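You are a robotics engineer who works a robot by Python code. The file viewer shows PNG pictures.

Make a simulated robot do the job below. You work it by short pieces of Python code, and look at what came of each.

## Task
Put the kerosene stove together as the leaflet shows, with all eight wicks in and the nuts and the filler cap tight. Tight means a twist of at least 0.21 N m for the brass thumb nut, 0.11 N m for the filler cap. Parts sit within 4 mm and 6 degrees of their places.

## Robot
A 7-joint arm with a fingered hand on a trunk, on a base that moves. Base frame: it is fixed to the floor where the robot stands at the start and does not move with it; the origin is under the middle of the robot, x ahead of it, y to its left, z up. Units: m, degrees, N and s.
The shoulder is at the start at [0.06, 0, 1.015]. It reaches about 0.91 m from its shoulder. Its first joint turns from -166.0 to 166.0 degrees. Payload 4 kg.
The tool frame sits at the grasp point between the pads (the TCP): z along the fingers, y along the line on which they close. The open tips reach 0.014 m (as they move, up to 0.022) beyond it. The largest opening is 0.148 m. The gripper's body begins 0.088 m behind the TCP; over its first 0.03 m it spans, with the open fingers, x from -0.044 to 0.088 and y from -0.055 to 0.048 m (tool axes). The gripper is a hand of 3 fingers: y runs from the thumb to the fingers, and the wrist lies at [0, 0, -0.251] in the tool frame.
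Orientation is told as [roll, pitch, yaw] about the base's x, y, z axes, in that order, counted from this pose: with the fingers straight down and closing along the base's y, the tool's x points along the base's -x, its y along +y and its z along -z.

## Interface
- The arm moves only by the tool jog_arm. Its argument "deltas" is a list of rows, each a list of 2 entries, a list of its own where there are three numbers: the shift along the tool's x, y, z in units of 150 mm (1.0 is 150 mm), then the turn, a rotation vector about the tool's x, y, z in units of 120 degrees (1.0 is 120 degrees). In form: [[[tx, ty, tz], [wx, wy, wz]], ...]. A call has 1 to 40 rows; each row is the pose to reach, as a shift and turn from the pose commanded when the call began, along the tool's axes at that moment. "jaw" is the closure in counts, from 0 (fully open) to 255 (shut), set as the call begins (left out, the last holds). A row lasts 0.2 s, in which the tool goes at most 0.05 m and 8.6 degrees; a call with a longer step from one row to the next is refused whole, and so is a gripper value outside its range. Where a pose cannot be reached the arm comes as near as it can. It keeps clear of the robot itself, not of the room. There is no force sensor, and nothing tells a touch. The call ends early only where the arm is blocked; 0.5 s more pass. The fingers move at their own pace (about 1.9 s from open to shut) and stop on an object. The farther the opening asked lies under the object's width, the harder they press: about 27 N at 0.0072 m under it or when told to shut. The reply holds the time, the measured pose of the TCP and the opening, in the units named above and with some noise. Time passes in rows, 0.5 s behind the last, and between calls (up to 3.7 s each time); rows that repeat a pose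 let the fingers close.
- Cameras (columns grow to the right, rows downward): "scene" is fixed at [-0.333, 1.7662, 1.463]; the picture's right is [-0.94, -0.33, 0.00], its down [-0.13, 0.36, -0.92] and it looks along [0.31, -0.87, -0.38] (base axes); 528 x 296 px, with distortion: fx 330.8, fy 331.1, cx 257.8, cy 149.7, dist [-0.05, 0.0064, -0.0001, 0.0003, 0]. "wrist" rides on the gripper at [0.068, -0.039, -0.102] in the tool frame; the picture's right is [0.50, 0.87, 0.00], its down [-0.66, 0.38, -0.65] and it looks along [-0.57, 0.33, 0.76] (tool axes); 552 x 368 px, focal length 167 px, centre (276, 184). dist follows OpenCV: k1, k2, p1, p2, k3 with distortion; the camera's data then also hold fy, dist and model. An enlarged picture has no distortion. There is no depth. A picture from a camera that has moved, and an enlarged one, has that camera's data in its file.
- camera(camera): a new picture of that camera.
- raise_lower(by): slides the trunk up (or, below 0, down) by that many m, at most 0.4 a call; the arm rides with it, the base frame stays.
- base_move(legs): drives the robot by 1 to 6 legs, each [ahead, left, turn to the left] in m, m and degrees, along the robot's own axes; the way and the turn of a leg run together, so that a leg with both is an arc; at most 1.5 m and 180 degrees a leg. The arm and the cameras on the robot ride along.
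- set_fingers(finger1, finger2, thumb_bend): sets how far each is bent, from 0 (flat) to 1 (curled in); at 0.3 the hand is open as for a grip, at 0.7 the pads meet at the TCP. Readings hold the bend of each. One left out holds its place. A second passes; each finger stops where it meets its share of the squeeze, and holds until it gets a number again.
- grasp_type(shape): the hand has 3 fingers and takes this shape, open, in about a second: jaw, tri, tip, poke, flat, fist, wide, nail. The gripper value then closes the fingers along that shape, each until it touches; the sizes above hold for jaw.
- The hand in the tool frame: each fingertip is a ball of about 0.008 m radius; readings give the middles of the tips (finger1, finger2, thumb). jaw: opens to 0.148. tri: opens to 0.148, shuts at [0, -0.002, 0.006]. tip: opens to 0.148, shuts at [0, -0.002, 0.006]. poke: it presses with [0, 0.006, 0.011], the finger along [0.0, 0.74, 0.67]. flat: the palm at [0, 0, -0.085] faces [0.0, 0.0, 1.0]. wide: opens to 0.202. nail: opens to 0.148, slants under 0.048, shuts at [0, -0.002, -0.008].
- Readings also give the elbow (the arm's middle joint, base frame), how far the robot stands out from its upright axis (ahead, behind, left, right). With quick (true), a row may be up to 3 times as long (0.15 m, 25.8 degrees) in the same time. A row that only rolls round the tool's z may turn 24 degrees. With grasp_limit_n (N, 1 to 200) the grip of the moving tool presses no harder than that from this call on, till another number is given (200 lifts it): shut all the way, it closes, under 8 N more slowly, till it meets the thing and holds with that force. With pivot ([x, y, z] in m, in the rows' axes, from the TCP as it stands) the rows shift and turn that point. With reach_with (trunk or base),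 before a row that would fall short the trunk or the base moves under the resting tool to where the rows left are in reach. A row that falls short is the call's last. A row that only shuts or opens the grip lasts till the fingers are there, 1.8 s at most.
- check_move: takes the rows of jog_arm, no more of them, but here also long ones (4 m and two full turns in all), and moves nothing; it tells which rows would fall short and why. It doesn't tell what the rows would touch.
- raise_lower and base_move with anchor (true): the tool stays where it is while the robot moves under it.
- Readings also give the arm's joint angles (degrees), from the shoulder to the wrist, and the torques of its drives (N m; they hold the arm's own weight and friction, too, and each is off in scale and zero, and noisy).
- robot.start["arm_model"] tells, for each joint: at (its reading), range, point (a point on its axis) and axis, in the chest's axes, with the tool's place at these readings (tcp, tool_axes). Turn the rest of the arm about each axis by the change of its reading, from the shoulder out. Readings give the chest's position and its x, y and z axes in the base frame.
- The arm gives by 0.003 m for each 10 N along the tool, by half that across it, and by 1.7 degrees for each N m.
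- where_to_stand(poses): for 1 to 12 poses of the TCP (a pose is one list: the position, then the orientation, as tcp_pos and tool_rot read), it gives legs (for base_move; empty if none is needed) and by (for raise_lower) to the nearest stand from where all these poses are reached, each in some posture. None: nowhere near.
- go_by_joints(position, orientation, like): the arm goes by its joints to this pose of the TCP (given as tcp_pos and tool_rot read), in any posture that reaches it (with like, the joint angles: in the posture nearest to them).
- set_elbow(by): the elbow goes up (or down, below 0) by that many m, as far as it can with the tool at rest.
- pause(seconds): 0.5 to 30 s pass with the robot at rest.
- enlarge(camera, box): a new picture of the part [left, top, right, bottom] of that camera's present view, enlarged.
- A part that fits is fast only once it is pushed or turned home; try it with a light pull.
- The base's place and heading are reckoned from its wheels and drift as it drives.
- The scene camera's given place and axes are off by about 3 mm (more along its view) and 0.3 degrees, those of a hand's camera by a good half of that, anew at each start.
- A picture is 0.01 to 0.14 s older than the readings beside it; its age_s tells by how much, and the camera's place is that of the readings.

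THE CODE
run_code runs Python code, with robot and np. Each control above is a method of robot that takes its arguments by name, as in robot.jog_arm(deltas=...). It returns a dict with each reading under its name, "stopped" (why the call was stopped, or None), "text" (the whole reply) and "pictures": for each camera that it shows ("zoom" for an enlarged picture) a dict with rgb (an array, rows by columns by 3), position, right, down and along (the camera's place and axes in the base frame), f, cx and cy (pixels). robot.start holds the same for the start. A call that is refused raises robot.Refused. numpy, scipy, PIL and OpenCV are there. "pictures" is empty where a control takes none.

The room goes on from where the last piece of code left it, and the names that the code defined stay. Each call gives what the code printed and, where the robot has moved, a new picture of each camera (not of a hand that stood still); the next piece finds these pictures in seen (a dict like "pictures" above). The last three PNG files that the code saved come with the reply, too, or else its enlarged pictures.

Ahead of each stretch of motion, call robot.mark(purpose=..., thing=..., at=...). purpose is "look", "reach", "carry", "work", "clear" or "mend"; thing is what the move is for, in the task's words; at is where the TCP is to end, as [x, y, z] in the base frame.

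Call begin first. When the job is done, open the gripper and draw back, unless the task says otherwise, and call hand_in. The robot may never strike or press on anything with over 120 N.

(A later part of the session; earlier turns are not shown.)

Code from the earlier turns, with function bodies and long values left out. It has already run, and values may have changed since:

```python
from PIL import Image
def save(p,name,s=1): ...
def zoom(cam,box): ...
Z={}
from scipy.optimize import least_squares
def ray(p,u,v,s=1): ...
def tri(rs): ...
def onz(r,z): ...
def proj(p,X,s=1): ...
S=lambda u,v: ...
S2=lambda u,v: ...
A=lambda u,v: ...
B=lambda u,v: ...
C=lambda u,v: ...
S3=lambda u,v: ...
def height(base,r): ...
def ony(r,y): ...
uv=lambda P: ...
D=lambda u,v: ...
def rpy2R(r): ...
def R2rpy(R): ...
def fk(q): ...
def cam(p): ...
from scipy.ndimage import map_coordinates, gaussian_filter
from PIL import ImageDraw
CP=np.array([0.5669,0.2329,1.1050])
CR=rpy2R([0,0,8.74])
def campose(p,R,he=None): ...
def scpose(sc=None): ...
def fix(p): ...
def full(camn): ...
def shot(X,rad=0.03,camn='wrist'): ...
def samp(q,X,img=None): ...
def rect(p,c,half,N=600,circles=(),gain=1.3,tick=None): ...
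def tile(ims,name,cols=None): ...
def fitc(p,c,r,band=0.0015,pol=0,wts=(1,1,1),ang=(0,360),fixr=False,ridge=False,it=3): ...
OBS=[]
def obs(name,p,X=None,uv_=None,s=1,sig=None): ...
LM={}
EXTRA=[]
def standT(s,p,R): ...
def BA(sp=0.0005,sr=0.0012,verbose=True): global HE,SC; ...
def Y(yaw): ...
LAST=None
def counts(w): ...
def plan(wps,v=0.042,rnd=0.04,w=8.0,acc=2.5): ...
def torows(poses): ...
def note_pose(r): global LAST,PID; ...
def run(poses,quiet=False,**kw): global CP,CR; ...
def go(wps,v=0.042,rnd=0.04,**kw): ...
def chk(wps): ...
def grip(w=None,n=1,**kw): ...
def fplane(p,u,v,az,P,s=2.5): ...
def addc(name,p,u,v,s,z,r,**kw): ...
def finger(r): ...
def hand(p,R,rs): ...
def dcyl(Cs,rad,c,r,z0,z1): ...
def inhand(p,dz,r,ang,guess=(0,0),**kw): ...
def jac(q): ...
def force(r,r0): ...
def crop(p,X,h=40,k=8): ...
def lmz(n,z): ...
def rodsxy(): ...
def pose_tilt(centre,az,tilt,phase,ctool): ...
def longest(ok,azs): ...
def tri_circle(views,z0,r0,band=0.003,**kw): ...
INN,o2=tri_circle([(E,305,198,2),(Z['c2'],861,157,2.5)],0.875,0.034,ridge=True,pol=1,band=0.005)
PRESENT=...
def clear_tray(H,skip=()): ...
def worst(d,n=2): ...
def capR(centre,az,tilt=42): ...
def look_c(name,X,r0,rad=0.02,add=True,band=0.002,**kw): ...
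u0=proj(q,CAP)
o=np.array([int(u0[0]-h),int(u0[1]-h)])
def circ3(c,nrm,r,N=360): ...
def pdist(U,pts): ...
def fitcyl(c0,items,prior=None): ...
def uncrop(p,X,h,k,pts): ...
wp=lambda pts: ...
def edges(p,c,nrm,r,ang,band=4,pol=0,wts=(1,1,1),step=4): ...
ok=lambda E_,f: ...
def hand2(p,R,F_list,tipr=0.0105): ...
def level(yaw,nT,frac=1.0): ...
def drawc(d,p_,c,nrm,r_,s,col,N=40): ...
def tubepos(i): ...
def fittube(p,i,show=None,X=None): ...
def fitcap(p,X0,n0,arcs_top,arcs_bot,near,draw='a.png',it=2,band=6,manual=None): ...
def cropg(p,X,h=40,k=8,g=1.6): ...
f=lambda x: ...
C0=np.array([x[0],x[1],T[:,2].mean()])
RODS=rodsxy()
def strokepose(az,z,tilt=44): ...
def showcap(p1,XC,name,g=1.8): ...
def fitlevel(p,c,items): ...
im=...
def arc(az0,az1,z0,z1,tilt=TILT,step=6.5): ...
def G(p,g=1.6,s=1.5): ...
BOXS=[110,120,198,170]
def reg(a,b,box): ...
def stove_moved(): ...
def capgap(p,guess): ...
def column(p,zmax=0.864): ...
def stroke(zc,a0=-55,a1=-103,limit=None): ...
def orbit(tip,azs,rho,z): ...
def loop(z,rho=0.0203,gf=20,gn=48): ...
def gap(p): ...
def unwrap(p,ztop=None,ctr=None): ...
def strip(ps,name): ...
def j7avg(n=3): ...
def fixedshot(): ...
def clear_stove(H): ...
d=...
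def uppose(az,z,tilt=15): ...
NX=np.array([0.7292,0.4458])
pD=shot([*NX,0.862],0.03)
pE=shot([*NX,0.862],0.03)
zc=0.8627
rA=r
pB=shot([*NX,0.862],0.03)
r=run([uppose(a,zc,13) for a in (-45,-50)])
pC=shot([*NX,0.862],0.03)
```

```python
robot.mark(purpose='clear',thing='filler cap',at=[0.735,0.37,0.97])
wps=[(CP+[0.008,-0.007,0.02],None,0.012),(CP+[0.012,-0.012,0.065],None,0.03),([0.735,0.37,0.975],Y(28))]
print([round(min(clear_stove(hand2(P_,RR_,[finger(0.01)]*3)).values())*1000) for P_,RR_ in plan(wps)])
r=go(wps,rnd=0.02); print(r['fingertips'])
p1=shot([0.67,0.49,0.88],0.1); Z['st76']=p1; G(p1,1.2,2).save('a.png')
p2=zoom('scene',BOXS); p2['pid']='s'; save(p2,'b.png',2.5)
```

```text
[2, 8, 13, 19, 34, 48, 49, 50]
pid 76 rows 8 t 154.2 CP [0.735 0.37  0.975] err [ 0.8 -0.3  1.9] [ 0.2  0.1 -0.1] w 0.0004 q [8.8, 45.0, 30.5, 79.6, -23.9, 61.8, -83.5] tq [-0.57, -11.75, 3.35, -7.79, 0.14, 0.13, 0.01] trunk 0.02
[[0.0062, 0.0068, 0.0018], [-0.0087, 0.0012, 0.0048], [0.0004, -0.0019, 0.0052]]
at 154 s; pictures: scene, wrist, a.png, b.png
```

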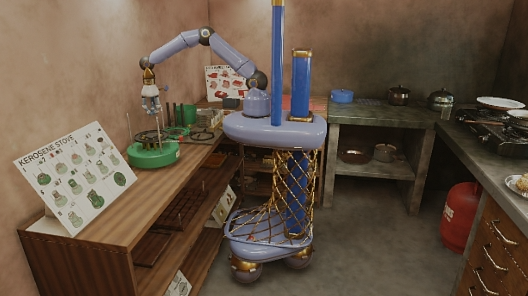

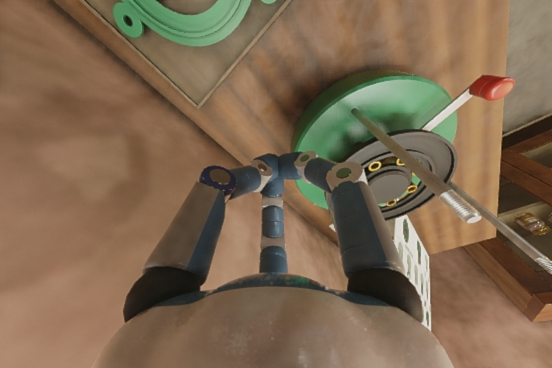

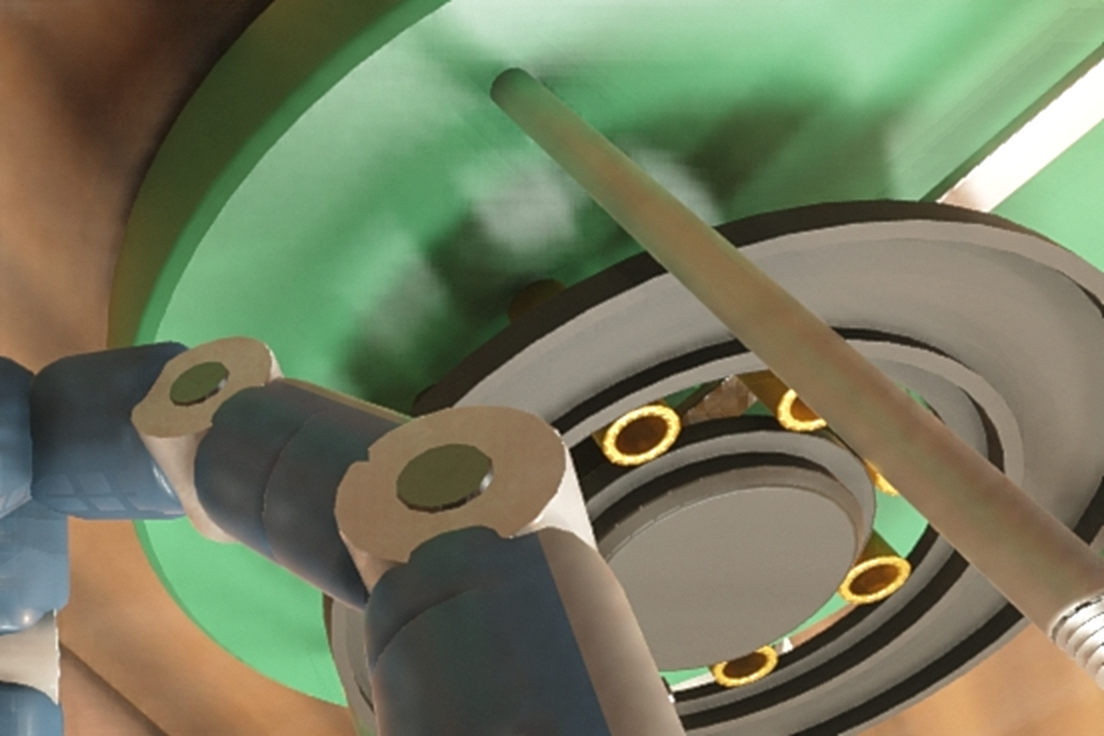

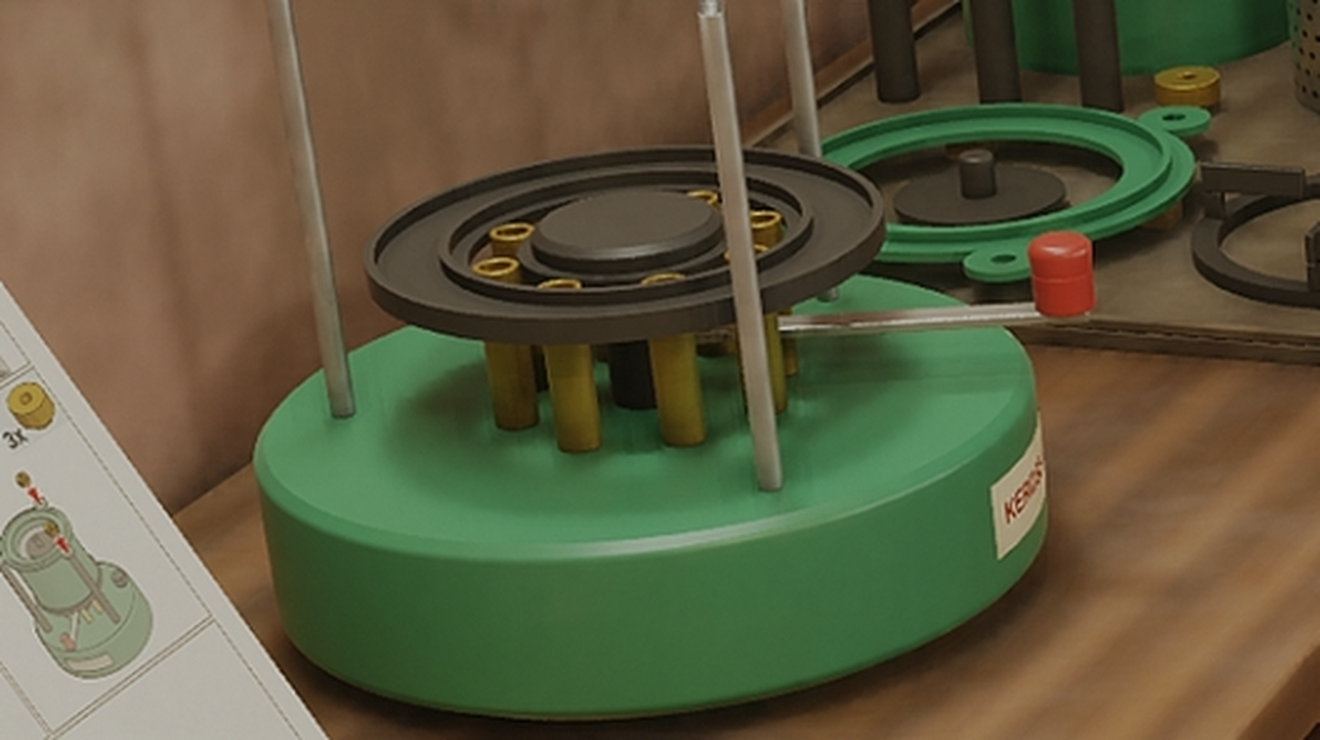

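```python
# freeze the landmarks of the stove's first place
for n in ['t%d'%i for i in range(8)]+['rod1','rod2','rod3','pin','plate','neck','nbase','cap0']:
    if n in LM: LM['o'+n]=LM.pop(n)
    OBS[:]=[(('o'+o[0],)+o[1:]) if o[0]==n else o for o in OBS]
EXTRA[:]=[lambda L,he:(L['ocap0'][:2]-L['oneck'][:2])/0.0002, lambda L,he:(L['onbase'][:2]-L['oneck'][:2])/0.0002]
ZT=float(np.mean([LM['ot%d'%i][2] for i in (2,3,4,5,6)])); print(ZT)
ST=np.array([0.649,0.515,np.radians(4)])
def tubepos(i): a=ST[2]+np.radians(45*i); return np.array([ST[0]+0.0433*np.cos(a),ST[1]+0.0433*np.sin(a),ZT])
def rodpos(i,z=1.026): a=ST[2]+np.radians(22.5+120*(i-1)); return np.array([ST[0]+0.0988*np.cos(a),ST[1]+0.0988*np.sin(a),z])
ims=[];pts={}
for i,(u,v) in {6:(641,435),3:(875,579),2:(745,665)}.items():
    X=onz(ray(fix(p1),u,v,2),ZT); p_=shot(X,0.012); c,rr,e,n=fittube(p_,i,ims,X); print(i,c,rr,e,n); pts[i]=c; obs('t%d'%i,p_,c,sig=0.0005)
def fitstove(pts):
    global ST,C0,RODS
    def f(x):
        global ST
        ST=x; return np.concatenate([(tubepos(i)-c)[:2] for i,c in pts.items()])*1000
    s=least_squares(f,ST.copy(),x_scale=[0.001,0.001,0.02]); ST=s.x; C0=np.array([ST[0],ST[1],ZT]); RODS=[rodpos(i)[:2] for i in (1,2,3)]; print('stove',ST[:2],np.degrees(ST[2]),np.round(s.fun,2))
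fitstove(pts); tile(ims,'a.png')
print(RODS,[onz(ray(fix(p2),*q,2.5),0.8496) for q in [(342,413),(770,487)]])
WK={i:LM['w%d'%i] if i!=3 else (LM['w2']+LM['w4'])/2 for i in range(1,9)}; print(np.array(list(WK.values())))
OUT=LM['outer'].copy(); INN=INN+[-0.0005,0.0005,0.0025]
PRESENT.update(outer=(OUT,0.054,0.878),inner=(INN,0.0335,0.873))
for i in WK: PRESENT['w%d'%i]=(WK[i],0.004,0.863)
def H3(p,R,r): return hand2(np.array(p),R,[finger(r)]*3,0.0095)
yaws=np.arange(-70,81,10)
print('tube   ',yaws)
for i in range(8):
    print(i,np.array([round(min(clear_stove(H3(tubepos(i)+[0,0,dz],Y(y),0.017))['rods'] for dz in (0.022,0.04,0.06,0.08,0.1))*1000) for y in yaws]))
for order in ([8,7,6,5,4,3,2,1],[1,2,3,4,5,6,7,8]):
    print('wick   ',yaws)
    for k_,i in enumerate(order):
        print(i,np.array([round(min(clear_tray(H3(WK[i]+[0,0,-0.001],Y(y),0.018),skip=['w%d'%j for j in order[:k_+1]]).values())*1000) for y in yaws]))
```

```text
0.9031491993218138
6 [0.6509 0.4737 0.9031] 0.0050276302590378024 0.11725004791894922 118
3 [0.6142 0.5434 0.9031] 0.004965384271530585 0.1226555990347375 86
2 [0.6431 0.5587 0.9031] 0.0050231188547472695 0.1150517343533456 73
stove [0.6472 0.516 ] 5.231005992758424 [ 0.22 -0.75 -0.3   0.28  0.08  0.47]
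[array([0.7346, 0.562 ]), array([0.5636, 0.5688]), array([0.6433, 0.4173])] [array([0.7332, 0.5645, 0.8496]), array([0.5632, 0.5713, 0.8496])]
[[ 0.5796 -0.1559  0.862 ]
 [ 0.5763 -0.126   0.8614]
 [ 0.572  -0.0953  0.8616]
 [ 0.5678 -0.0645  0.8617]
 [ 0.5634 -0.0342  0.8621]
 [ 0.5595 -0.0032  0.8619]
 [ 0.5555  0.0277  0.8617]
 [ 0.5512  0.0583  0.8619]]
tube    [-70 -60 -50 -40 -30 -20 -10   0  10  20  30  40  50  60  70  80]
0 [ 9  8  8  9  8  8  9  3 -2 -1  5  8  9  8  8  9]
1 [ 9  8  8  8  2 -2  0  6  8  9  8  8  9  8  8  9]
2 [27 16  3 -5 -3  8 21 25 20 17 17 21 27 28 27 27]
3 [ 3  3  4  3  3  4 -1 -7 -6  1  3  4  3  3  4  3]
4 [ 8 17 17 11  7  7 11 17 17 17 17 17 17 17  8  0]
5 [14 17 17 17 17 17 17 14  8  6  8 14 17 14  5  1]
6 [ 3  4  3  3  4 -2 -7 -5  3  3  4  3  3  4  3  3]
7 [27 27 25 19 17 18 22 27 15  2 -5 -2  9 22 25 19]
wick    [-70 -60 -50 -40 -30 -20 -10   0  10  20  30  40  50  60  70  80]
8 [  7  11  13   9   5   1  -4  -8 -10  -7  -2   2   7  11  13   9]
7 [ -6  -8  -7  -5  -1   0  -4  -8 -10  -6  -2  -3  -6  -8  -7  -5]
6 [-10 -14 -15 -17 -16 -14 -12  -8  -9  -6  -2  -6 -10 -14 -15 -17]
5 [  0  -7 -11 -14 -17 -18 -18 -17 -14 -10  -5   1   0  -7 -11 -14]
4 [  2   8   8   1  -4  -9 -11 -13 -13 -11  -9  -4   2   8   8   1]
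3 [ -2  -3  -3  -1   2   0  -4  -8 -10  -7  -2   2  -2  -3  -3  -1]
2 [ -2  -7 -10 -13 -13 -12  -9 -10 -10  -7  -2   3  -2  -7 -10 -13]
1 [ 11  10   4  -2  -7  -9 -11 -10  -9  -6  -1   5  11  10   4  -2]
wick    [-70 -60 -50 -40 -30 -20 -10   0  10  20  30  40  50  60  70  80]
1 [ -5  -9  -9  -7  -7  -9 -11 -10  -9  -6  -1  -1  -5  -9  -9  -7]
2 [ -4  -8 -10 -13 -13 -12  -9  -5   1   7   5   0  -4  -8 -10 -13]
3 [ -4  -8 -10  -7  -2   2   7   5   2   1   2   0  -4  -8 -10  -7]
4 [ -4  -9 -10  -7  -4  -9 -11 -13 -13 -11  -9  -4  -4  -9 -10  -7]
5 [ -4  -8 -11 -14 -17 -18 -18 -17 -14 -10  -5   0  -4  -8 -11 -14]
6 [-10 -14 -15 -17 -16 -14 -12  -8  -2   5   0  -6 -10 -14 -15 -17]
7 [ -6  -8 -10  -7  -2   2   7  11  13   7   1  -3  -6  -8 -10  -7]
8 [11 11 14 18 23 30 32 30 24 19 14 12 11 11 14 18]
at 154 s; pictures: a.png
```

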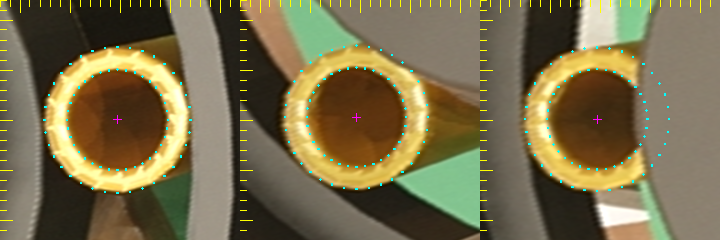

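```python
import itertools
yy=np.arange(-40,80,4); tab={}
for i in range(1,9):
    for y in yy:
        H=H3(WK[i]+[0,0,0.001],Y(y),0.0165)
        ds=min(dcyl(*H,OUT,0.054,0.78,0.878),dcyl(*H,INN,0.0335,0.78,0.873))
        dl=dcyl(*H,WK[i-1],0.004,0.78,0.861) if i>1 else 1; dr=dcyl(*H,WK[i+1],0.004,0.78,0.861) if i<8 else 1
        tab[i,y]=(ds,dl,dr)
best={}
for i in range(1,9):
    for L in (0,1):
        for R_ in (0,1):
            sc=[(min(tab[i,y][0],tab[i,y][1] if L else 1,tab[i,y][2] if R_ else 1),y) for y in yy]; best[i,L,R_]=max(sc)
    print(i,{(L,R_):(round(float(best[i,L,R_][0])*1000,1),int(best[i,L,R_][1])) for L in (0,1) for R_ in (0,1)})
```

```text
1 {(0, 0): (12.9, 56), (0, 1): (1.7, 36), (1, 0): (12.9, 56), (1, 1): (1.7, 36)}
2 {(0, 0): (11.7, 28), (0, 1): (7.7, 24), (1, 0): (3.0, 40), (1, 1): (1.4, 36)}
3 {(0, 0): (11.1, -12), (0, 1): (7.8, -8), (1, 0): (4.5, -28), (1, 1): (1.4, -24)}
4 {(0, 0): (11.3, 64), (0, 1): (-0.7, 44), (1, 0): (11.3, 64), (1, 1): (-0.7, 44)}
5 {(0, 0): (4.0, 44), (0, 1): (1.4, 40), (1, 0): (4.0, 44), (1, 1): (1.4, 40)}
6 {(0, 0): (5.1, 20), (0, 1): (5.1, 20), (1, 0): (-0.3, 32), (1, 1): (-0.3, 32)}
7 {(0, 0): (17.6, 4), (0, 1): (13.3, 8), (1, 0): (2.3, -24), (1, 1): (1.3, -24)}
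8 {(0, 0): (36.2, -8), (0, 1): (36.2, -8), (1, 0): (13.3, 68), (1, 1): (13.3, 68)}
at 154 s; pictures: none, as the robot has not moved
```

```python
def pathclear(ps,r,tray=True,stove=True,skip=(),held=None):
    out=[]
    for P_,RR_ in ps:
        H=H3(P_,RR_,r)
        if held is not None: H=(np.vstack([H[0],held[0]@RR_.T+P_]),np.concatenate([H[1],held[1]]))
        d={}
        if tray and P_[1]<0.35: d.update(clear_tray(H,skip))
        if stove and P_[1]>0.25: d.update(clear_stove(H))
        k_=min(d,key=d.get); out.append((round(float(d[k_])*1000,1),k_))
    return min(out)
w=WK[8]; g=w+[0,0,0.0]
wps=[([w[0],w[1],0.92],Y(58)),(g,Y(58),0.018)]
print(pathclear(plan(wps),0.0165,skip=['w8']))
robot.mark(purpose='reach',thing='wick',at=list(map(float,g)))
r=go(wps,w=0.017,grasp_limit_n=8); print(r['fingertips'])
pa=shot(CP+[0,0,-0.02],0.03)
r=grip(0); print(r['fingertips'],r['bend'])
pb=shot(CP+[0,0,-0.02],0.03)
tile([G(pa,1.2),G(pb,1.2)],'a.png')
```

```text
(9.9, 'w7')
pid 77 rows 14 t 157.5 CP [0.5512 0.0583 0.8619] err [-0.6  1.3  0.4] [-0.1 -0.   0. ] w 0.0169 q [55.5, 35.1, 28.4, 127.3, -38.8, 26.1, -135.1] tq [-0.6, -9.17, 2.8, -4.03, 0.14, 0.04, 0.08] trunk 0.02
[[0.015, 0.0086, 0.0057], [-0.0141, 0.0075, 0.0062], [-0.0001, -0.0169, 0.0064]]
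pid 78 rows 1 t 158.6 CP [0.5512 0.0583 0.8619] err [-0.6  1.2  0.5] [-0.1 -0.   0. ] w 0.0063 q [55.5, 35.1, 28.4, 127.3, -38.8, 26.0, -135.1] tq [0.08, -8.63, 2.24, -4.22, 0.13, 0.13, 0.07] trunk 0.02
[[0.0096, 0.0049, 0.0052], [-0.0081, 0.0038, 0.0051], [-0.0001, -0.0105, 0.0049]] [0.69, 0.69, 0.68]
at 159 s; pictures: scene, wrist, a.png
```

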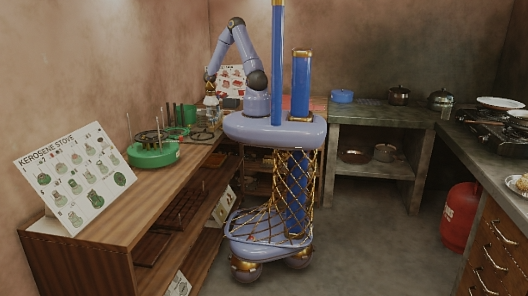

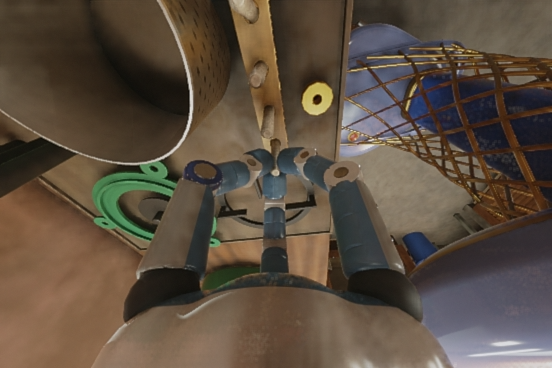

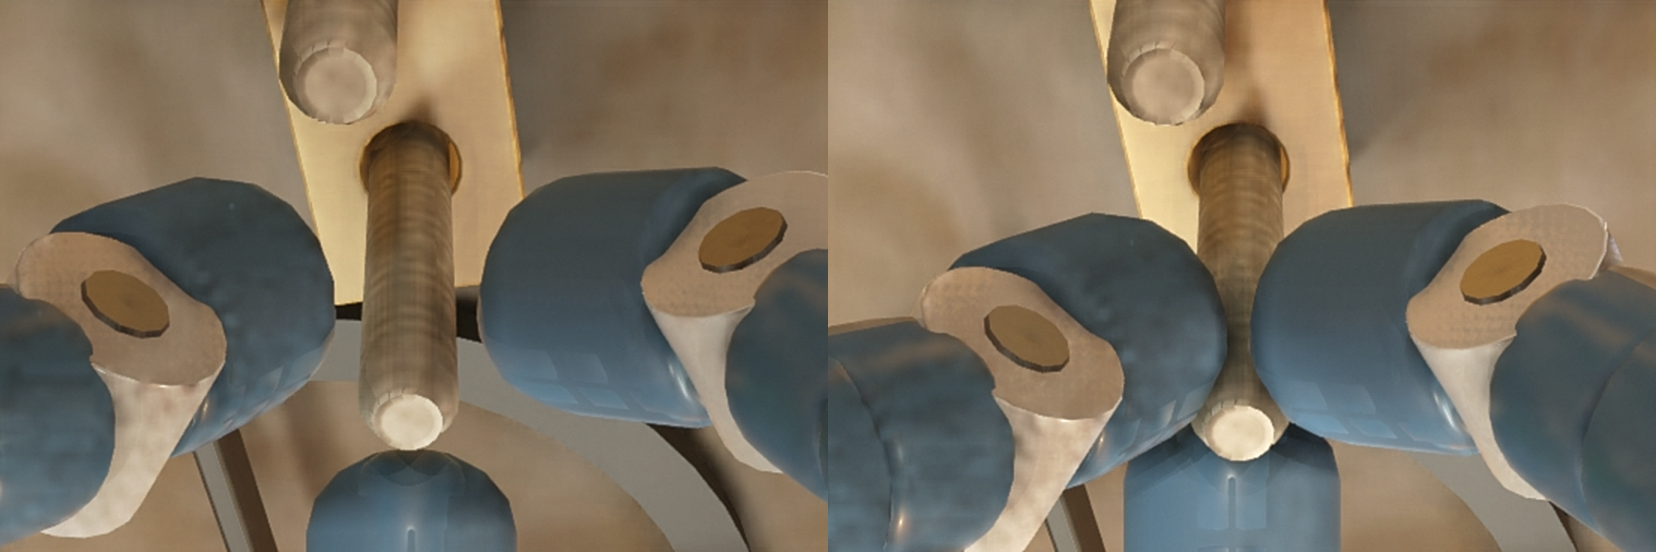

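```python
WICK=(np.array([[0,0,z] for z in np.linspace(0.015,0.07,8)]),np.full(8,0.004))
del PRESENT['w8']
t=tubepos(4); yaw=50
wps=[(CP+[0,0,0.04],None,0.014),([0.555,0.12,0.96],None),([0.57,0.42,1.0],Y(yaw)),([t[0],t[1],0.992],Y(yaw),0.03)]
ps=plan(wps,rnd=0.012); ps=plan(wps[:1]+[(CP+[0,0,0.07],None)]+wps[1:],rnd=0.04)
print(pathclear(ps[5:],0.011,held=WICK))
robot.mark(purpose='carry',thing='wick',at=[float(t[0]),float(t[1]),0.925])
r=run(ps); print(r['fingertips'])
p1=shot(np.array([t,t+[0,0,0.03],t+[0.012,0,0],t-[0.012,0,0]])); p2=shot(t+[0,0,0.04],0.03,'scene')
Z['wk1']=(p1,p2)
G(p1,1.2,2).save('a.png'); cropg(p2,t+[0,0,0.045],75,6,1.3).save('b.png')
```

```text
(10.0, 'plate')
pid 79 rows 18 t 162.7 CP [0.6041 0.5121 0.992 ] err [-0.3  0.4  0.4] [-0.4  0.2  0.2] w 0.0069 q [-2.7, 39.5, 41.3, 91.5, -29.1, 60.4, -79.2] tq [0.42, -11.03, 3.79, -7.07, 0.07, 0.11, 0.08] trunk 0.02
[[0.0096, 0.0049, 0.0052], [-0.0081, 0.0038, 0.0051], [-0.0001, -0.0105, 0.0049]]
at 163 s; pictures: scene, wrist, a.png, b.png
```

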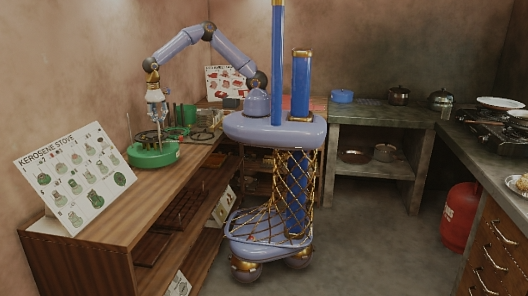

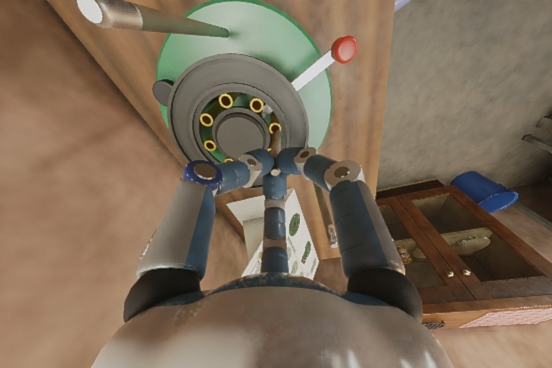

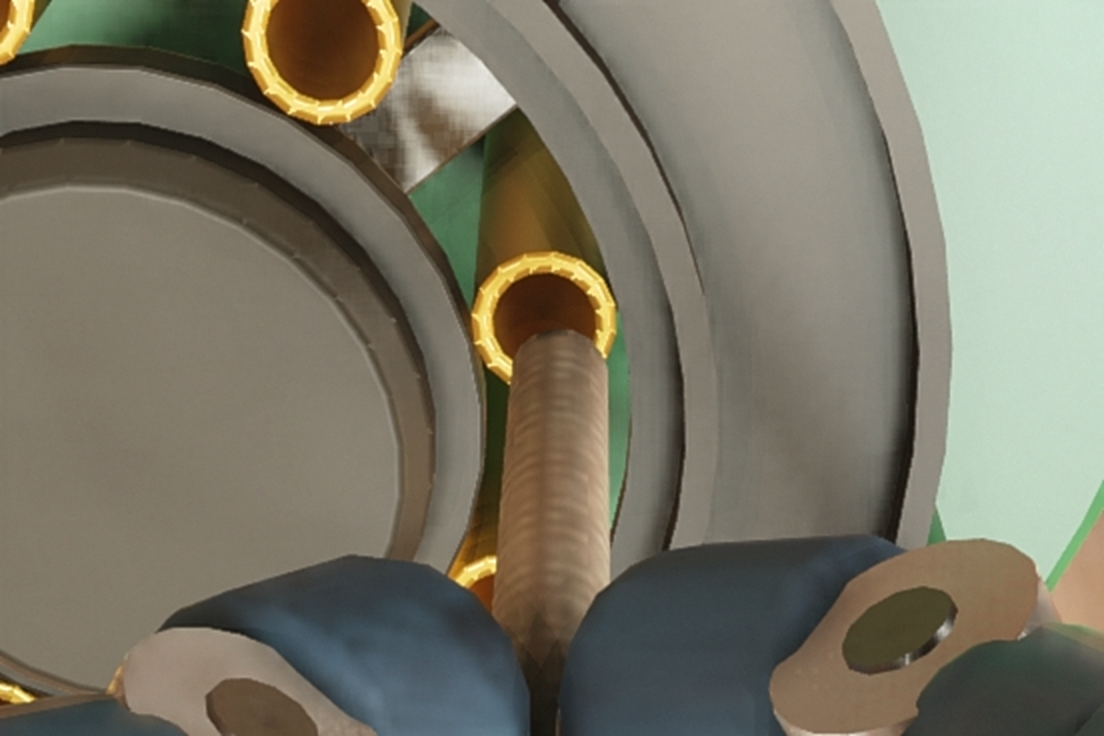

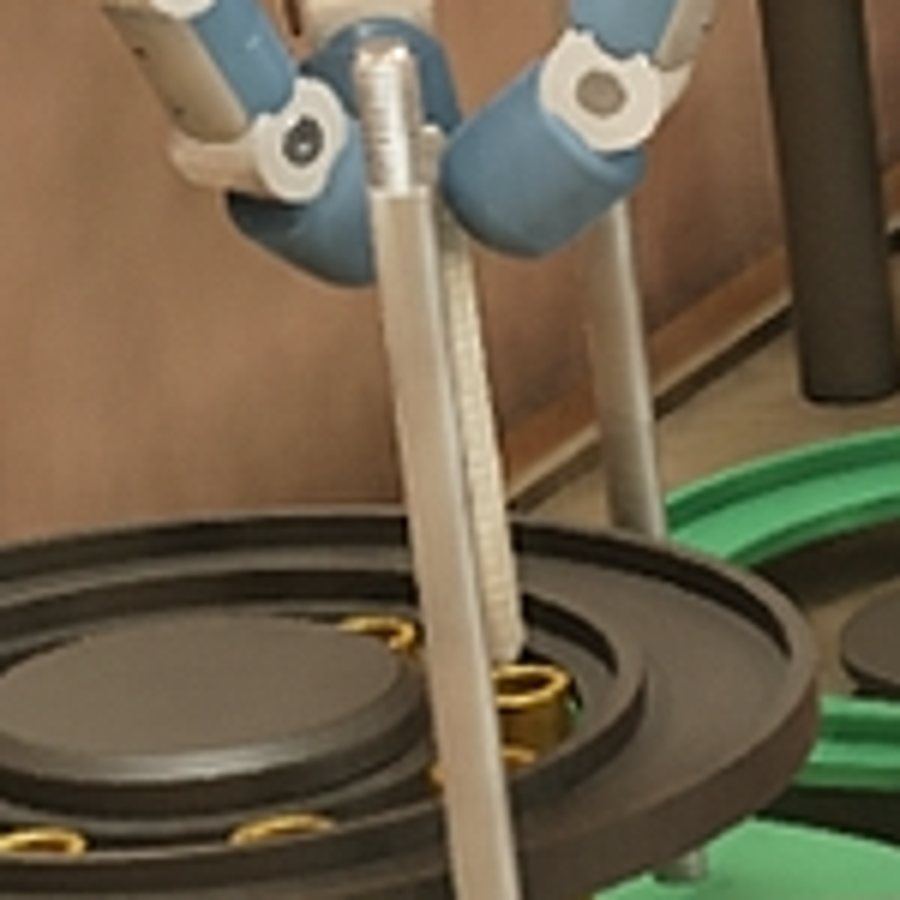

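```python
def measure_tubes(idx,show=None,add=True):
    pts={}
    for i in idx:
        p_=shot(tubepos(i),0.012)
        try: c,rr,e,n=fittube(p_,i,show)
        except Exception as ex: continue
        if n>=75 and e<0.35 and np.linalg.norm(c-tubepos(i))<0.003:
            pts[i]=c
            if add: obs('t%d'%i,p_,c,sig=0.0005)
    print({i:np.round((c-tubepos(i))[:2]*1000,1) for i,c in pts.items()}); return pts
pts=measure_tubes([0,4,5,6,7]); fitstove(pts)
ptop=shot(CP,0.01); ct,rr,e,n=fitc(ptop,CP+[0,0.0005,0.0],0.0027,band=0.0012,pol=-1); print('top',(ct-CP)*1000,rr,e,n)
q=fix(p1); dcam=q['position']-CP; dcam[2]=0; dcam/=np.linalg.norm(dcam)
rw=ray(q,560,330,2)
us=uncrop(p2,t+[0,0,0.045],75,6,[(502,661),(485,768)])
for L in (0.071,0.073,0.075):
    Bt=onz(rw,CP[2]-L)-0.0028*dcam; print(L,(Bt-tubepos(4))*1000,'scene: predicted minus seen',(proj(fix(p2),Bt)-us[0])-(proj(fix(p2),tubepos(4))-us[1]))
```

```text
{0: array([0.3, 0.7]), 4: array([0.9, 1.3]), 5: array([0.5, 1.4]), 6: array([0.2, 1.3]), 7: array([0.1, 1. ])}
stove [0.6477 0.5172] 4.859121506655857 [ 0.27  0.14 -0.36  0.12 -0.24 -0.05  0.06 -0.16  0.28 -0.05]
top [ 0.443  -0.7419  0.    ] 0.0029911864066660696 0.036205229984351966 105
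0.071 [-1.7631 -3.8163 17.8508] scene: predicted minus seen [-0.7825 -4.0723]
0.073 [-1.6262 -2.9906 15.8508] scene: predicted minus seen [-1.2365 -1.4448]
0.075 [-1.4892 -2.1649 13.8508] scene: predicted minus seen [-1.6905  1.1824]
at 163 s; pictures: 303_zoom.png, 304_zoom.png, 305_zoom.png
```

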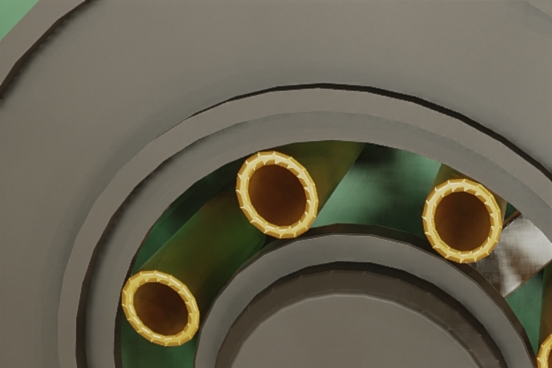

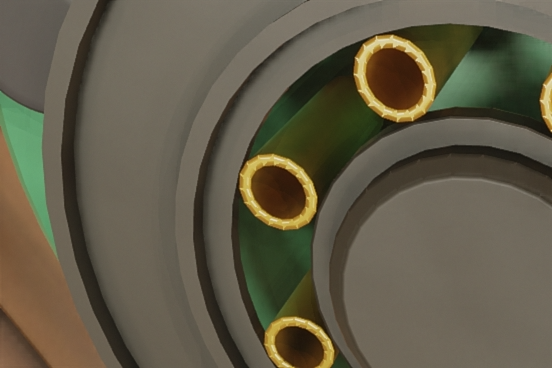

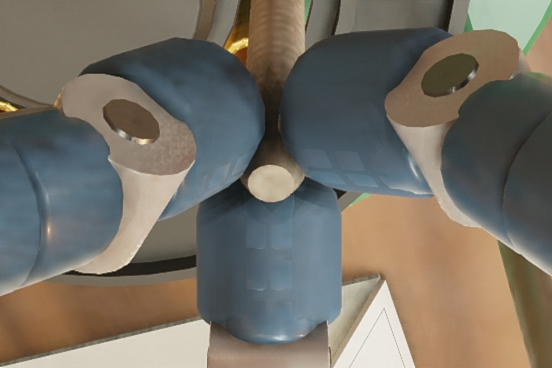

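```python
def insert(i,foot,top,zend=0.930):
    """foot: foot minus tube (xy) now; top: wick top minus TCP (xy)"""
    t=tubepos(i); a=CP[:2]-np.array(foot); b=t[:2]-np.array(top); z0=ZT+0.074; r0=LAST
    r=go([([*a,z0+0.004],None,0.008),([*a,z0-0.006],None,0.005),([*b,z0-0.028],None,0.011),([*b,zend],None,0.011)],rnd=0.003); print('F',force(r,r0),r['fingertips']); return r
r=insert(4,(-0.0018,-0.0027),(0.0004,-0.0007))
p1=shot(CP-[0,0,0.012],0.02); p2=shot(t+[0,0,0.02],0.03,'scene')
tile([G(p1,1.2),cropg(p2,t+[0,0,0.02],46,6,1.3)],'a.png')
```

```text
pid 80 rows 9 t 164.8 CP [0.6041 0.5142 0.93  ] err [-0.  -0.1  0.7] [-0.3  0.1  0.2] w 0.0057 q [-5.1, 45.0, 37.7, 93.6, -32.9, 53.1, -76.4] tq [0.15, -11.44, 4.04, -6.41, 0.12, 0.02, 0.07] trunk 0.02
F [ 0.247  -0.4357  0.44  ] [[0.0089, 0.0053, 0.0057], [-0.0082, 0.0036, 0.0055], [-0.0001, -0.0105, 0.0049]]
at 165 s; pictures: scene, wrist, a.png
```

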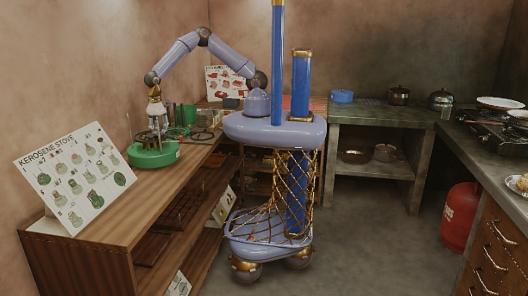

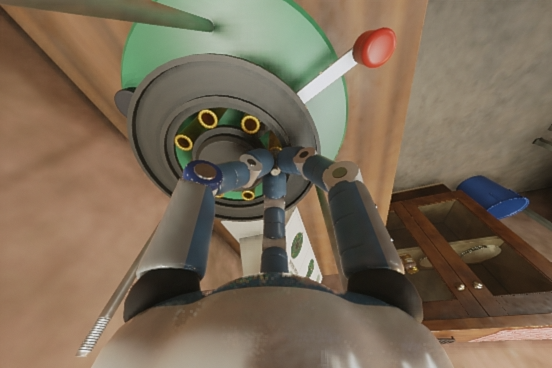

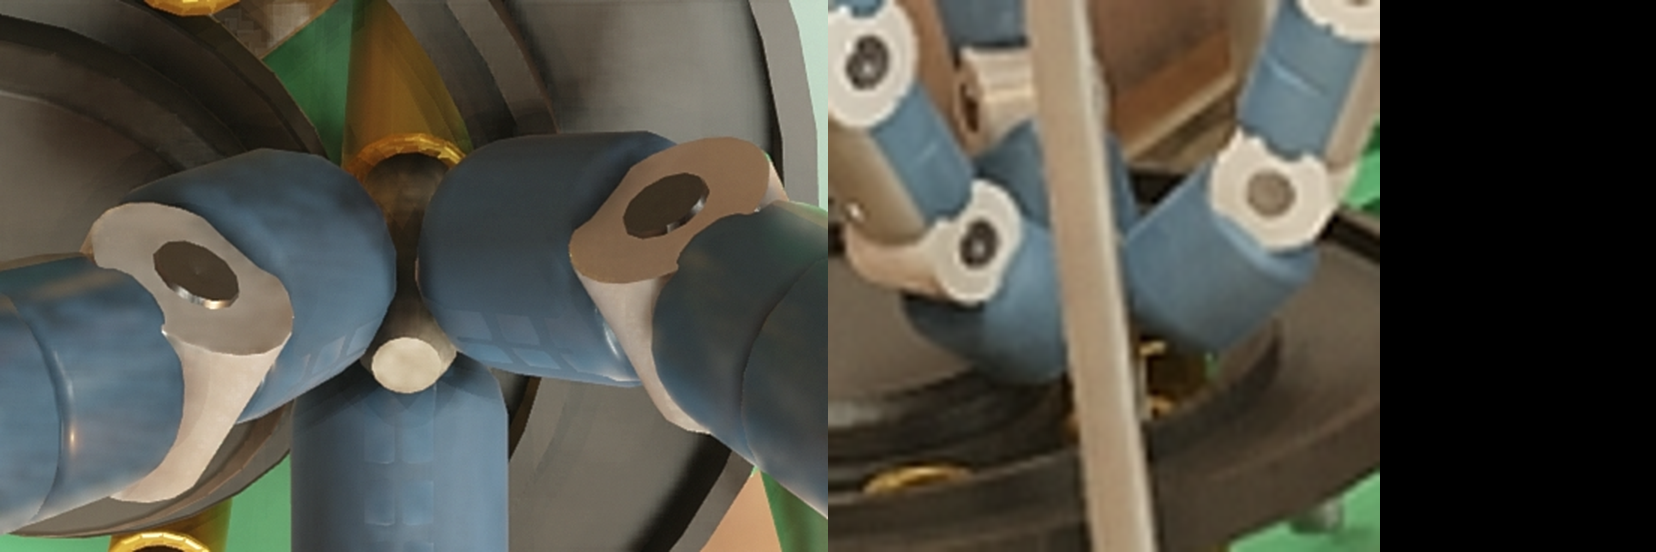

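```python
robot.mark(purpose='clear',thing='wick',at=[float(CP[0]),float(CP[1]),0.99])
r=grip(0.017)
p1=shot(CP-[0,0,0.012],0.02)
def wicktop(p,i,z0=0.92,ims=None):
    """height of a seated wick's top from the wrist picture"""
    t=tubepos(i); best=None
    for z in np.arange(0.905,0.936,0.003):
        try: c,rr,e,n=fitc(p,[t[0],t[1],z],0.003,band=0.001,pol=-1)
        except Exception: continue
        if abs(rr-0.003)<0.0004 and (best is None or n>best[0]): best=(n,c)
    q=fix(p); d=best[1]-q['position']; X=height(t,(q['position'],d/np.linalg.norm(d))); return round(float(X[2]),4),best[0],np.round((X-t)[:2]*1000,1)
print(wicktop(p1,4)); G(p1,1.2,2).save('a.png')
```

```text
pid 81 rows 1 t 166.1 CP [0.6041 0.5142 0.93  ] err [ 0.1 -0.1  0.8] [-0.1  0.1  0.2] w 0.0172 q [-5.1, 45.0, 37.7, 93.6, -33.0, 53.1, -76.4] tq [-0.02, -11.28, 3.89, -6.62, 0.16, 0.08, 0.02] trunk 0.02
(0.9204, 112, array([-0.7,  0.1]))
at 166 s; pictures: scene, wrist, a.png
```

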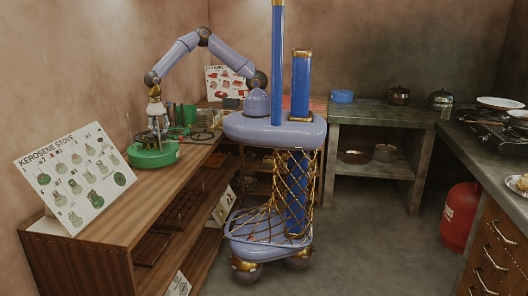

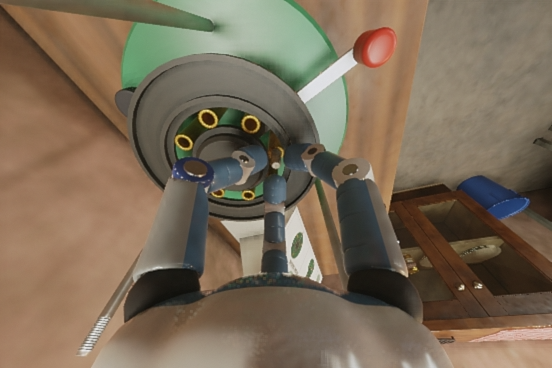

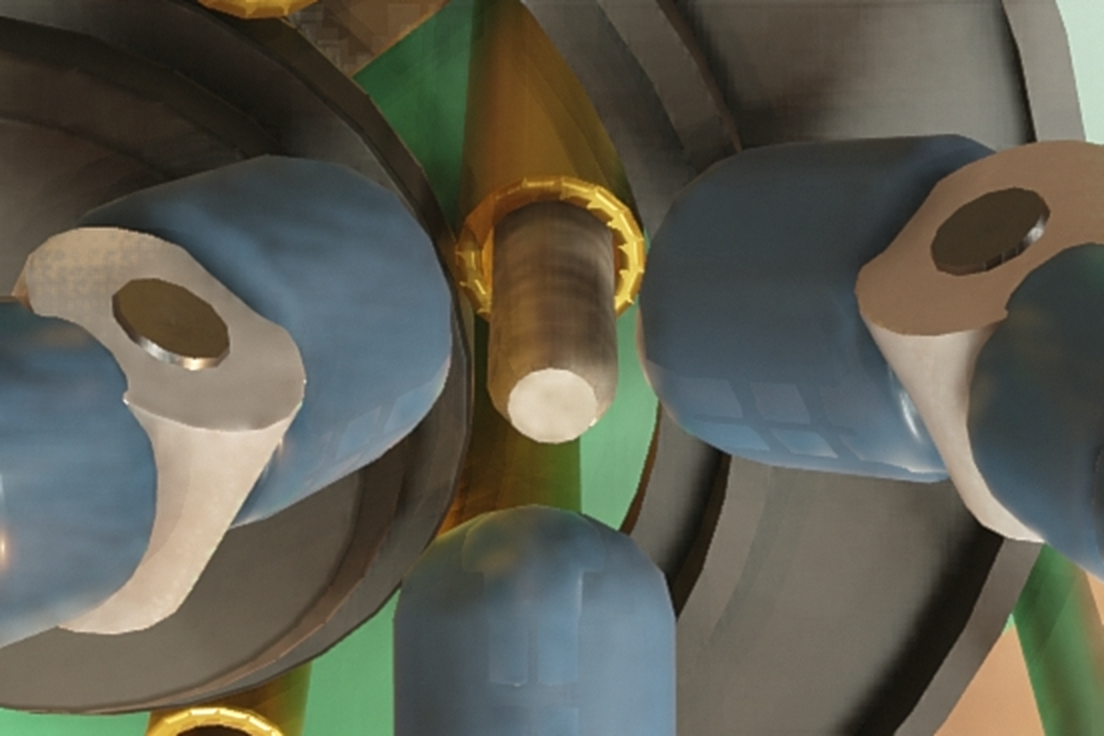

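```python
def via(i):
    """way point beside rod 3 for tube i"""
    return [0.575,0.42] if i in (2,3,4,5) else [0.715,0.42]
def to_wick(j,yaw,frm):
    w=WK[j]; g=np.array([w[0],w[1],0.8625])
    wps=[([CP[0],CP[1],0.985],None,0.03),([*via(frm),0.99],None),([w[0],w[1],0.925],Y(yaw)),(g,Y(yaw),0.016)]
    ps=plan(wps,rnd=0.04); cl=pathclear(ps,0.0165,skip=['w%d'%j]); print('clear',cl,pathclear(ps[:12],0.0165,tray=False))
    assert pathclear(ps[:12],0.0165,tray=False)[0]>1
    robot.mark(purpose='reach',thing='wick',at=list(map(float,g)))
    r=run(ps); p_=shot(CP+[0,0,-0.02],0.03)
    c,rr,e,n=fitc(p_,[w[0],w[1],0.8618],0.003,band=0.002,pol=-1); print('wick top - TCP',np.round((c-CP)*1000,1),round(rr*1000,2),n); return p_
pa=to_wick(5,40,4)
p2=shot(tubepos(4)+[0,0,0.01],0.03,'scene'); q=fix(p2)
im=cropg(p2,tubepos(4)+[0,0,0.01],35,8,1.3); d=ImageDraw.Draw(im); u0=proj(q,tubepos(4)+[0,0,0.01]).astype(float); o=np.array([int(u0[0]-35),int(u0[1]-35)])
for z in (ZT,0.9236): 
    u=(proj(q,[*tubepos(4)[:2],z])-o)*8; d.ellipse([u[0]-3,u[1]-3,u[0]+3,u[1]+3],fill='red')
tile([G(pa,1.2),im],'a.png')
```

```text
Traceback (most recent call last):
  File "code83", line 13, in <module>
    pa=to_wick(5,40,4)
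  File "code83", line 8, in to_wick
    ps=plan(wps,rnd=0.04); cl=pathclear(ps,0.0165,skip=['w%d'%j]); print('clear',cl,pathclear(ps[:12],0.0165,tray=False))
                                                                                    ~~~~~~~~~^^^^^^^^^^^^^^^^^^^^^^^^^^^
  File "code78", line 10, in pathclear
    k_=min(d,key=d.get); out.append((round(float(d[k_])*1000,1),k_))
ValueError: min() iterable argument is empty
at 166 s; pictures: none, as the robot has not moved
```

```python
def pathclear(ps,r,tray=True,stove=True,skip=(),held=None):
    out=[]; ps=[(CP,CR)]+list(ps) if held is None else list(ps)
    ps=[x for a,b in zip(ps[:-1],ps[1:]) for x in (a,((a[0]+b[0])/2,a[1]))]+[ps[-1]]
    for P_,RR_ in ps:
        H=H3(P_,RR_,r)
        if held is not None: H=(np.vstack([H[0],held[0]@RR_.T+P_]),np.concatenate([H[1],held[1]]))
        d={'none':1}
        if tray and P_[1]<0.35: d.update(clear_tray(H,skip))
        if stove and P_[1]>0.25: d.update(clear_stove(H))
        k_=min(d,key=d.get); out.append((round(float(d[k_])*1000,1),k_))
    return min(out)
pa=to_wick(5,40,4)
p2=shot(tubepos(4)+[0,0,0.01],0.03,'scene'); q=fix(p2)
im=cropg(p2,tubepos(4)+[0,0,0.01],35,8,1.3); d=ImageDraw.Draw(im); u0=proj(q,tubepos(4)+[0,0,0.01]).astype(float); o=np.array([int(u0[0]-35),int(u0[1]-35)])
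for z in (ZT,0.9236): 
    u=(proj(q,[*tubepos(4)[:2],z])-o)*8; d.ellipse([u[0]-3,u[1]-3,u[0]+3,u[1]+3],fill='red')
tile([G(pa,1.2),im],'a.png')
```

```text
clear (0.6, 'w6') (2.5, 'plate')
pid 82 rows 21 t 170.7 CP [ 0.5634 -0.0342  0.8625] err [ 0.1 -0.3 -0.1] [0. 0. 0.] w 0.0175 q [64.3, 40.1, 27.0, 115.4, -33.1, 32.2, -135.4] tq [-0.44, -10.22, 2.9, -4.61, 0.14, 0.04, 0.11] trunk 0.02
wick top - TCP [-0.4  0.1 -0.7] 2.95 86
at 171 s; pictures: scene, wrist, a.png
```

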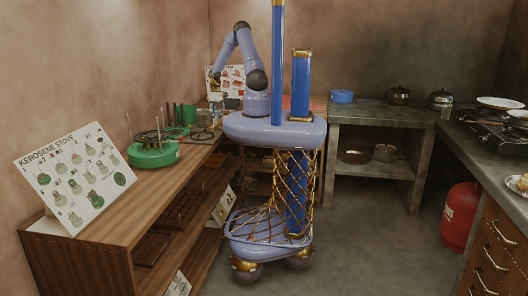

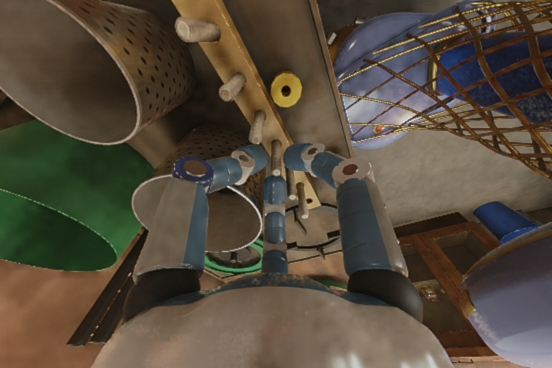

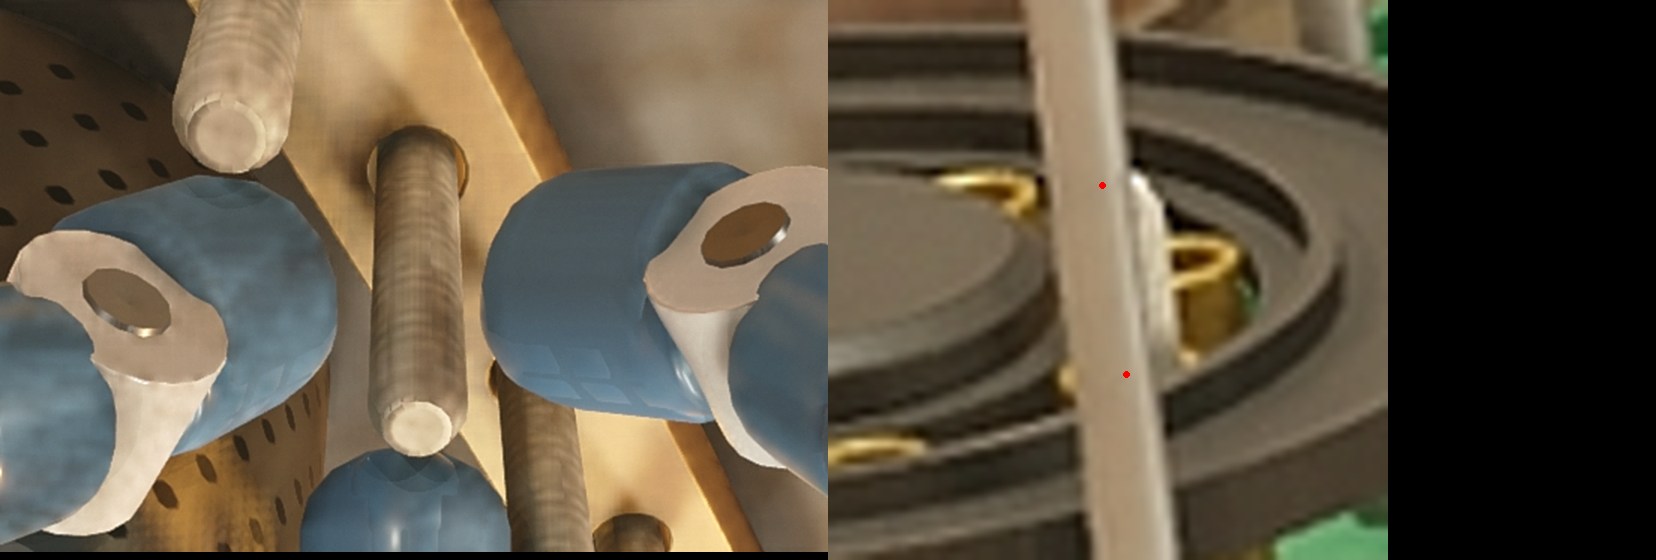

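```python
def carry_wick(j,i,yaw):
    r=grip(0); print(r['fingertips']); assert 0.003<r['width']<0.012
    PRESENT.pop('w%d'%j,None); t=tubepos(i); v=via(i)
    mid=[0.555,0.16,0.975] if v[0]<0.6 else [0.615,0.16,0.985]
    wps=[(CP+[0,0,0.04],None,0.014),([CP[0],CP[1],0.975],None),(mid,None),([*v,1.0],Y(yaw)),([t[0],t[1],0.997],Y(yaw),0.03),([t[0],t[1],0.989],Y(yaw),0.01)]
    ps=plan(wps,rnd=0.035); k0=next(k_ for k_,p_ in enumerate(ps) if p_[0][2]>0.935)
    cl=pathclear(ps[k0:],0.011,held=WICK); print('clear',cl); assert cl[0]>2
    robot.mark(purpose='carry',thing='wick',at=[float(t[0]),float(t[1]),0.93])
    r=run(ps); return wick_look(i)
def wick_look(i,apex=None):
    global WP
    t=tubepos(i)
    if apex is None: WP=(shot(np.array([t,t+[0,0,0.03],t+[0.012,0,0],t-[0.012,0,0]])),shot(CP,0.01),shot(t+[0,0,0.02],0.03,'scene'))
    p1,ptop,p2=WP; q=fix(p1)
    ct,rr,e,n=fitc(ptop,CP+[0,0,-0.0007],0.003,band=0.002,pol=-1); top=(ct-CP)[:2]
    ctube,rt,e1,n1=fitc(p1,t,0.0073,band=0.002,pol=-1,wts=(1,0,-1),fixr=True)
    dcam=q['position']-CP; dcam[2]=0; dcam/=np.linalg.norm(dcam); side=np.cross([0,0,1],dcam); zf=CP[2]-0.0747
    img=gaussian_filter(p1['rgb'].astype(float),(0.8,0.8,0))
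    if apex is None:
        best=None
        for s in np.arange(-0.005,0.0051,0.0002):
            sc=0
            for dz in (0.004,0.007,0.010,0.013,0.016,0.02):
                f_=1-dz/0.074; cen=np.array([*(CP[:2]+top),zf+dz])+side*s*f_
                for sg in (-1,1): sc+=min(60,np.linalg.norm(samp(q,(cen+side*sg*0.0039)[None],None)[0]-samp(q,(cen+side*sg*0.0046)[None],None)[0]))
            if best is None or sc>best[0]: best=(sc,s)
        ds=np.arange(-0.004,0.0085,0.0001); X=np.array([*(CP[:2]+top),zf])+side*best[1]+ds[:,None,None]*dcam+np.linspace(-0.0012,0.0012,5)[None,:,None]*side
        c_=samp(q,X).mean(1); g=np.linalg.norm(np.gradient(gaussian_filter(c_,(1.5,0)),axis=0),axis=1); jj=np.argmax((g>0.45*g.max())&(g>=np.roll(g,-1))&(g>=np.roll(g,1)))
        A_=X[jj,2]
    else: A_=onz(ray(q,*apex,1.5),zf)
    Bt=A_-0.0028*dcam; foot=(Bt-ctube)[:2]
    print('tube',np.round((ctube-t)[:2]*1000,1),n1,'top',np.round(top*1000,1),n,'foot-tube',np.round(foot*1000,1),'foot-TCP',np.round((Bt-CP)[:2]*1000,1))
    im=G(p1,1.2); d=ImageDraw.Draw(im); drawc(d,p1,ctube,[0,0,1],0.0073,1.5,'blue',24); drawc(d,p1,Bt,[0,0,1],0.0028,1.5,'red',16)
    im2=cropg(p2,t+[0,0,0.02],34,8,1.3); d=ImageDraw.Draw(im2); u0=proj(fix(p2),t+[0,0,0.02]); o=np.array([int(u0[0]-34),int(u0[1]-34)])
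    for X_ in (ctube,Bt): u=(proj(fix(p2),X_)-o)*8; d.ellipse([u[0]-3,u[1]-3,u[0]+3,u[1]+3],fill='red')
    T_=Image.new('RGB',(828+544,552)); T_.paste(im,(0,0)); T_.paste(im2,(828,0)); T_.save('a.png')
    return foot,top-(ctube-t)[:2]
foot,top=carry_wick(5,5,42)
```

```text
pid 83 rows 1 t 171.8 CP [ 0.5634 -0.0342  0.8625] err [-0.1 -0.4  0.1] [0. 0. 0.] w 0.0062 q [64.3, 40.1, 26.9, 115.4, -33.1, 32.2, -135.4] tq [-0.46, -9.85, 2.8, -4.9, 0.12, 0.09, 0.06] trunk 0.02
[[0.0096, 0.0053, 0.006], [-0.009, 0.005, 0.0051], [0.0009, -0.0101, 0.0055]]
clear (2.2, 'rods')
pid 84 rows 21 t 176.5 CP [0.6198 0.4841 0.989 ] err [ 0.6  0.3 -0.3] [-0.1  0.   0. ] w 0.0081 q [1.9, 39.2, 41.9, 93.0, -29.5, 59.4, -74.2] tq [-0.35, -10.17, 3.8, -7.29, 0.11, 0.19, 0.13] trunk 0.02
tube [-0.2  0.5] 80 top [1.2 0.9] 99 foot-tube [1.9 2.8] foot-TCP [1.8 3.2]
at 177 s; pictures: scene, wrist, a.png
```

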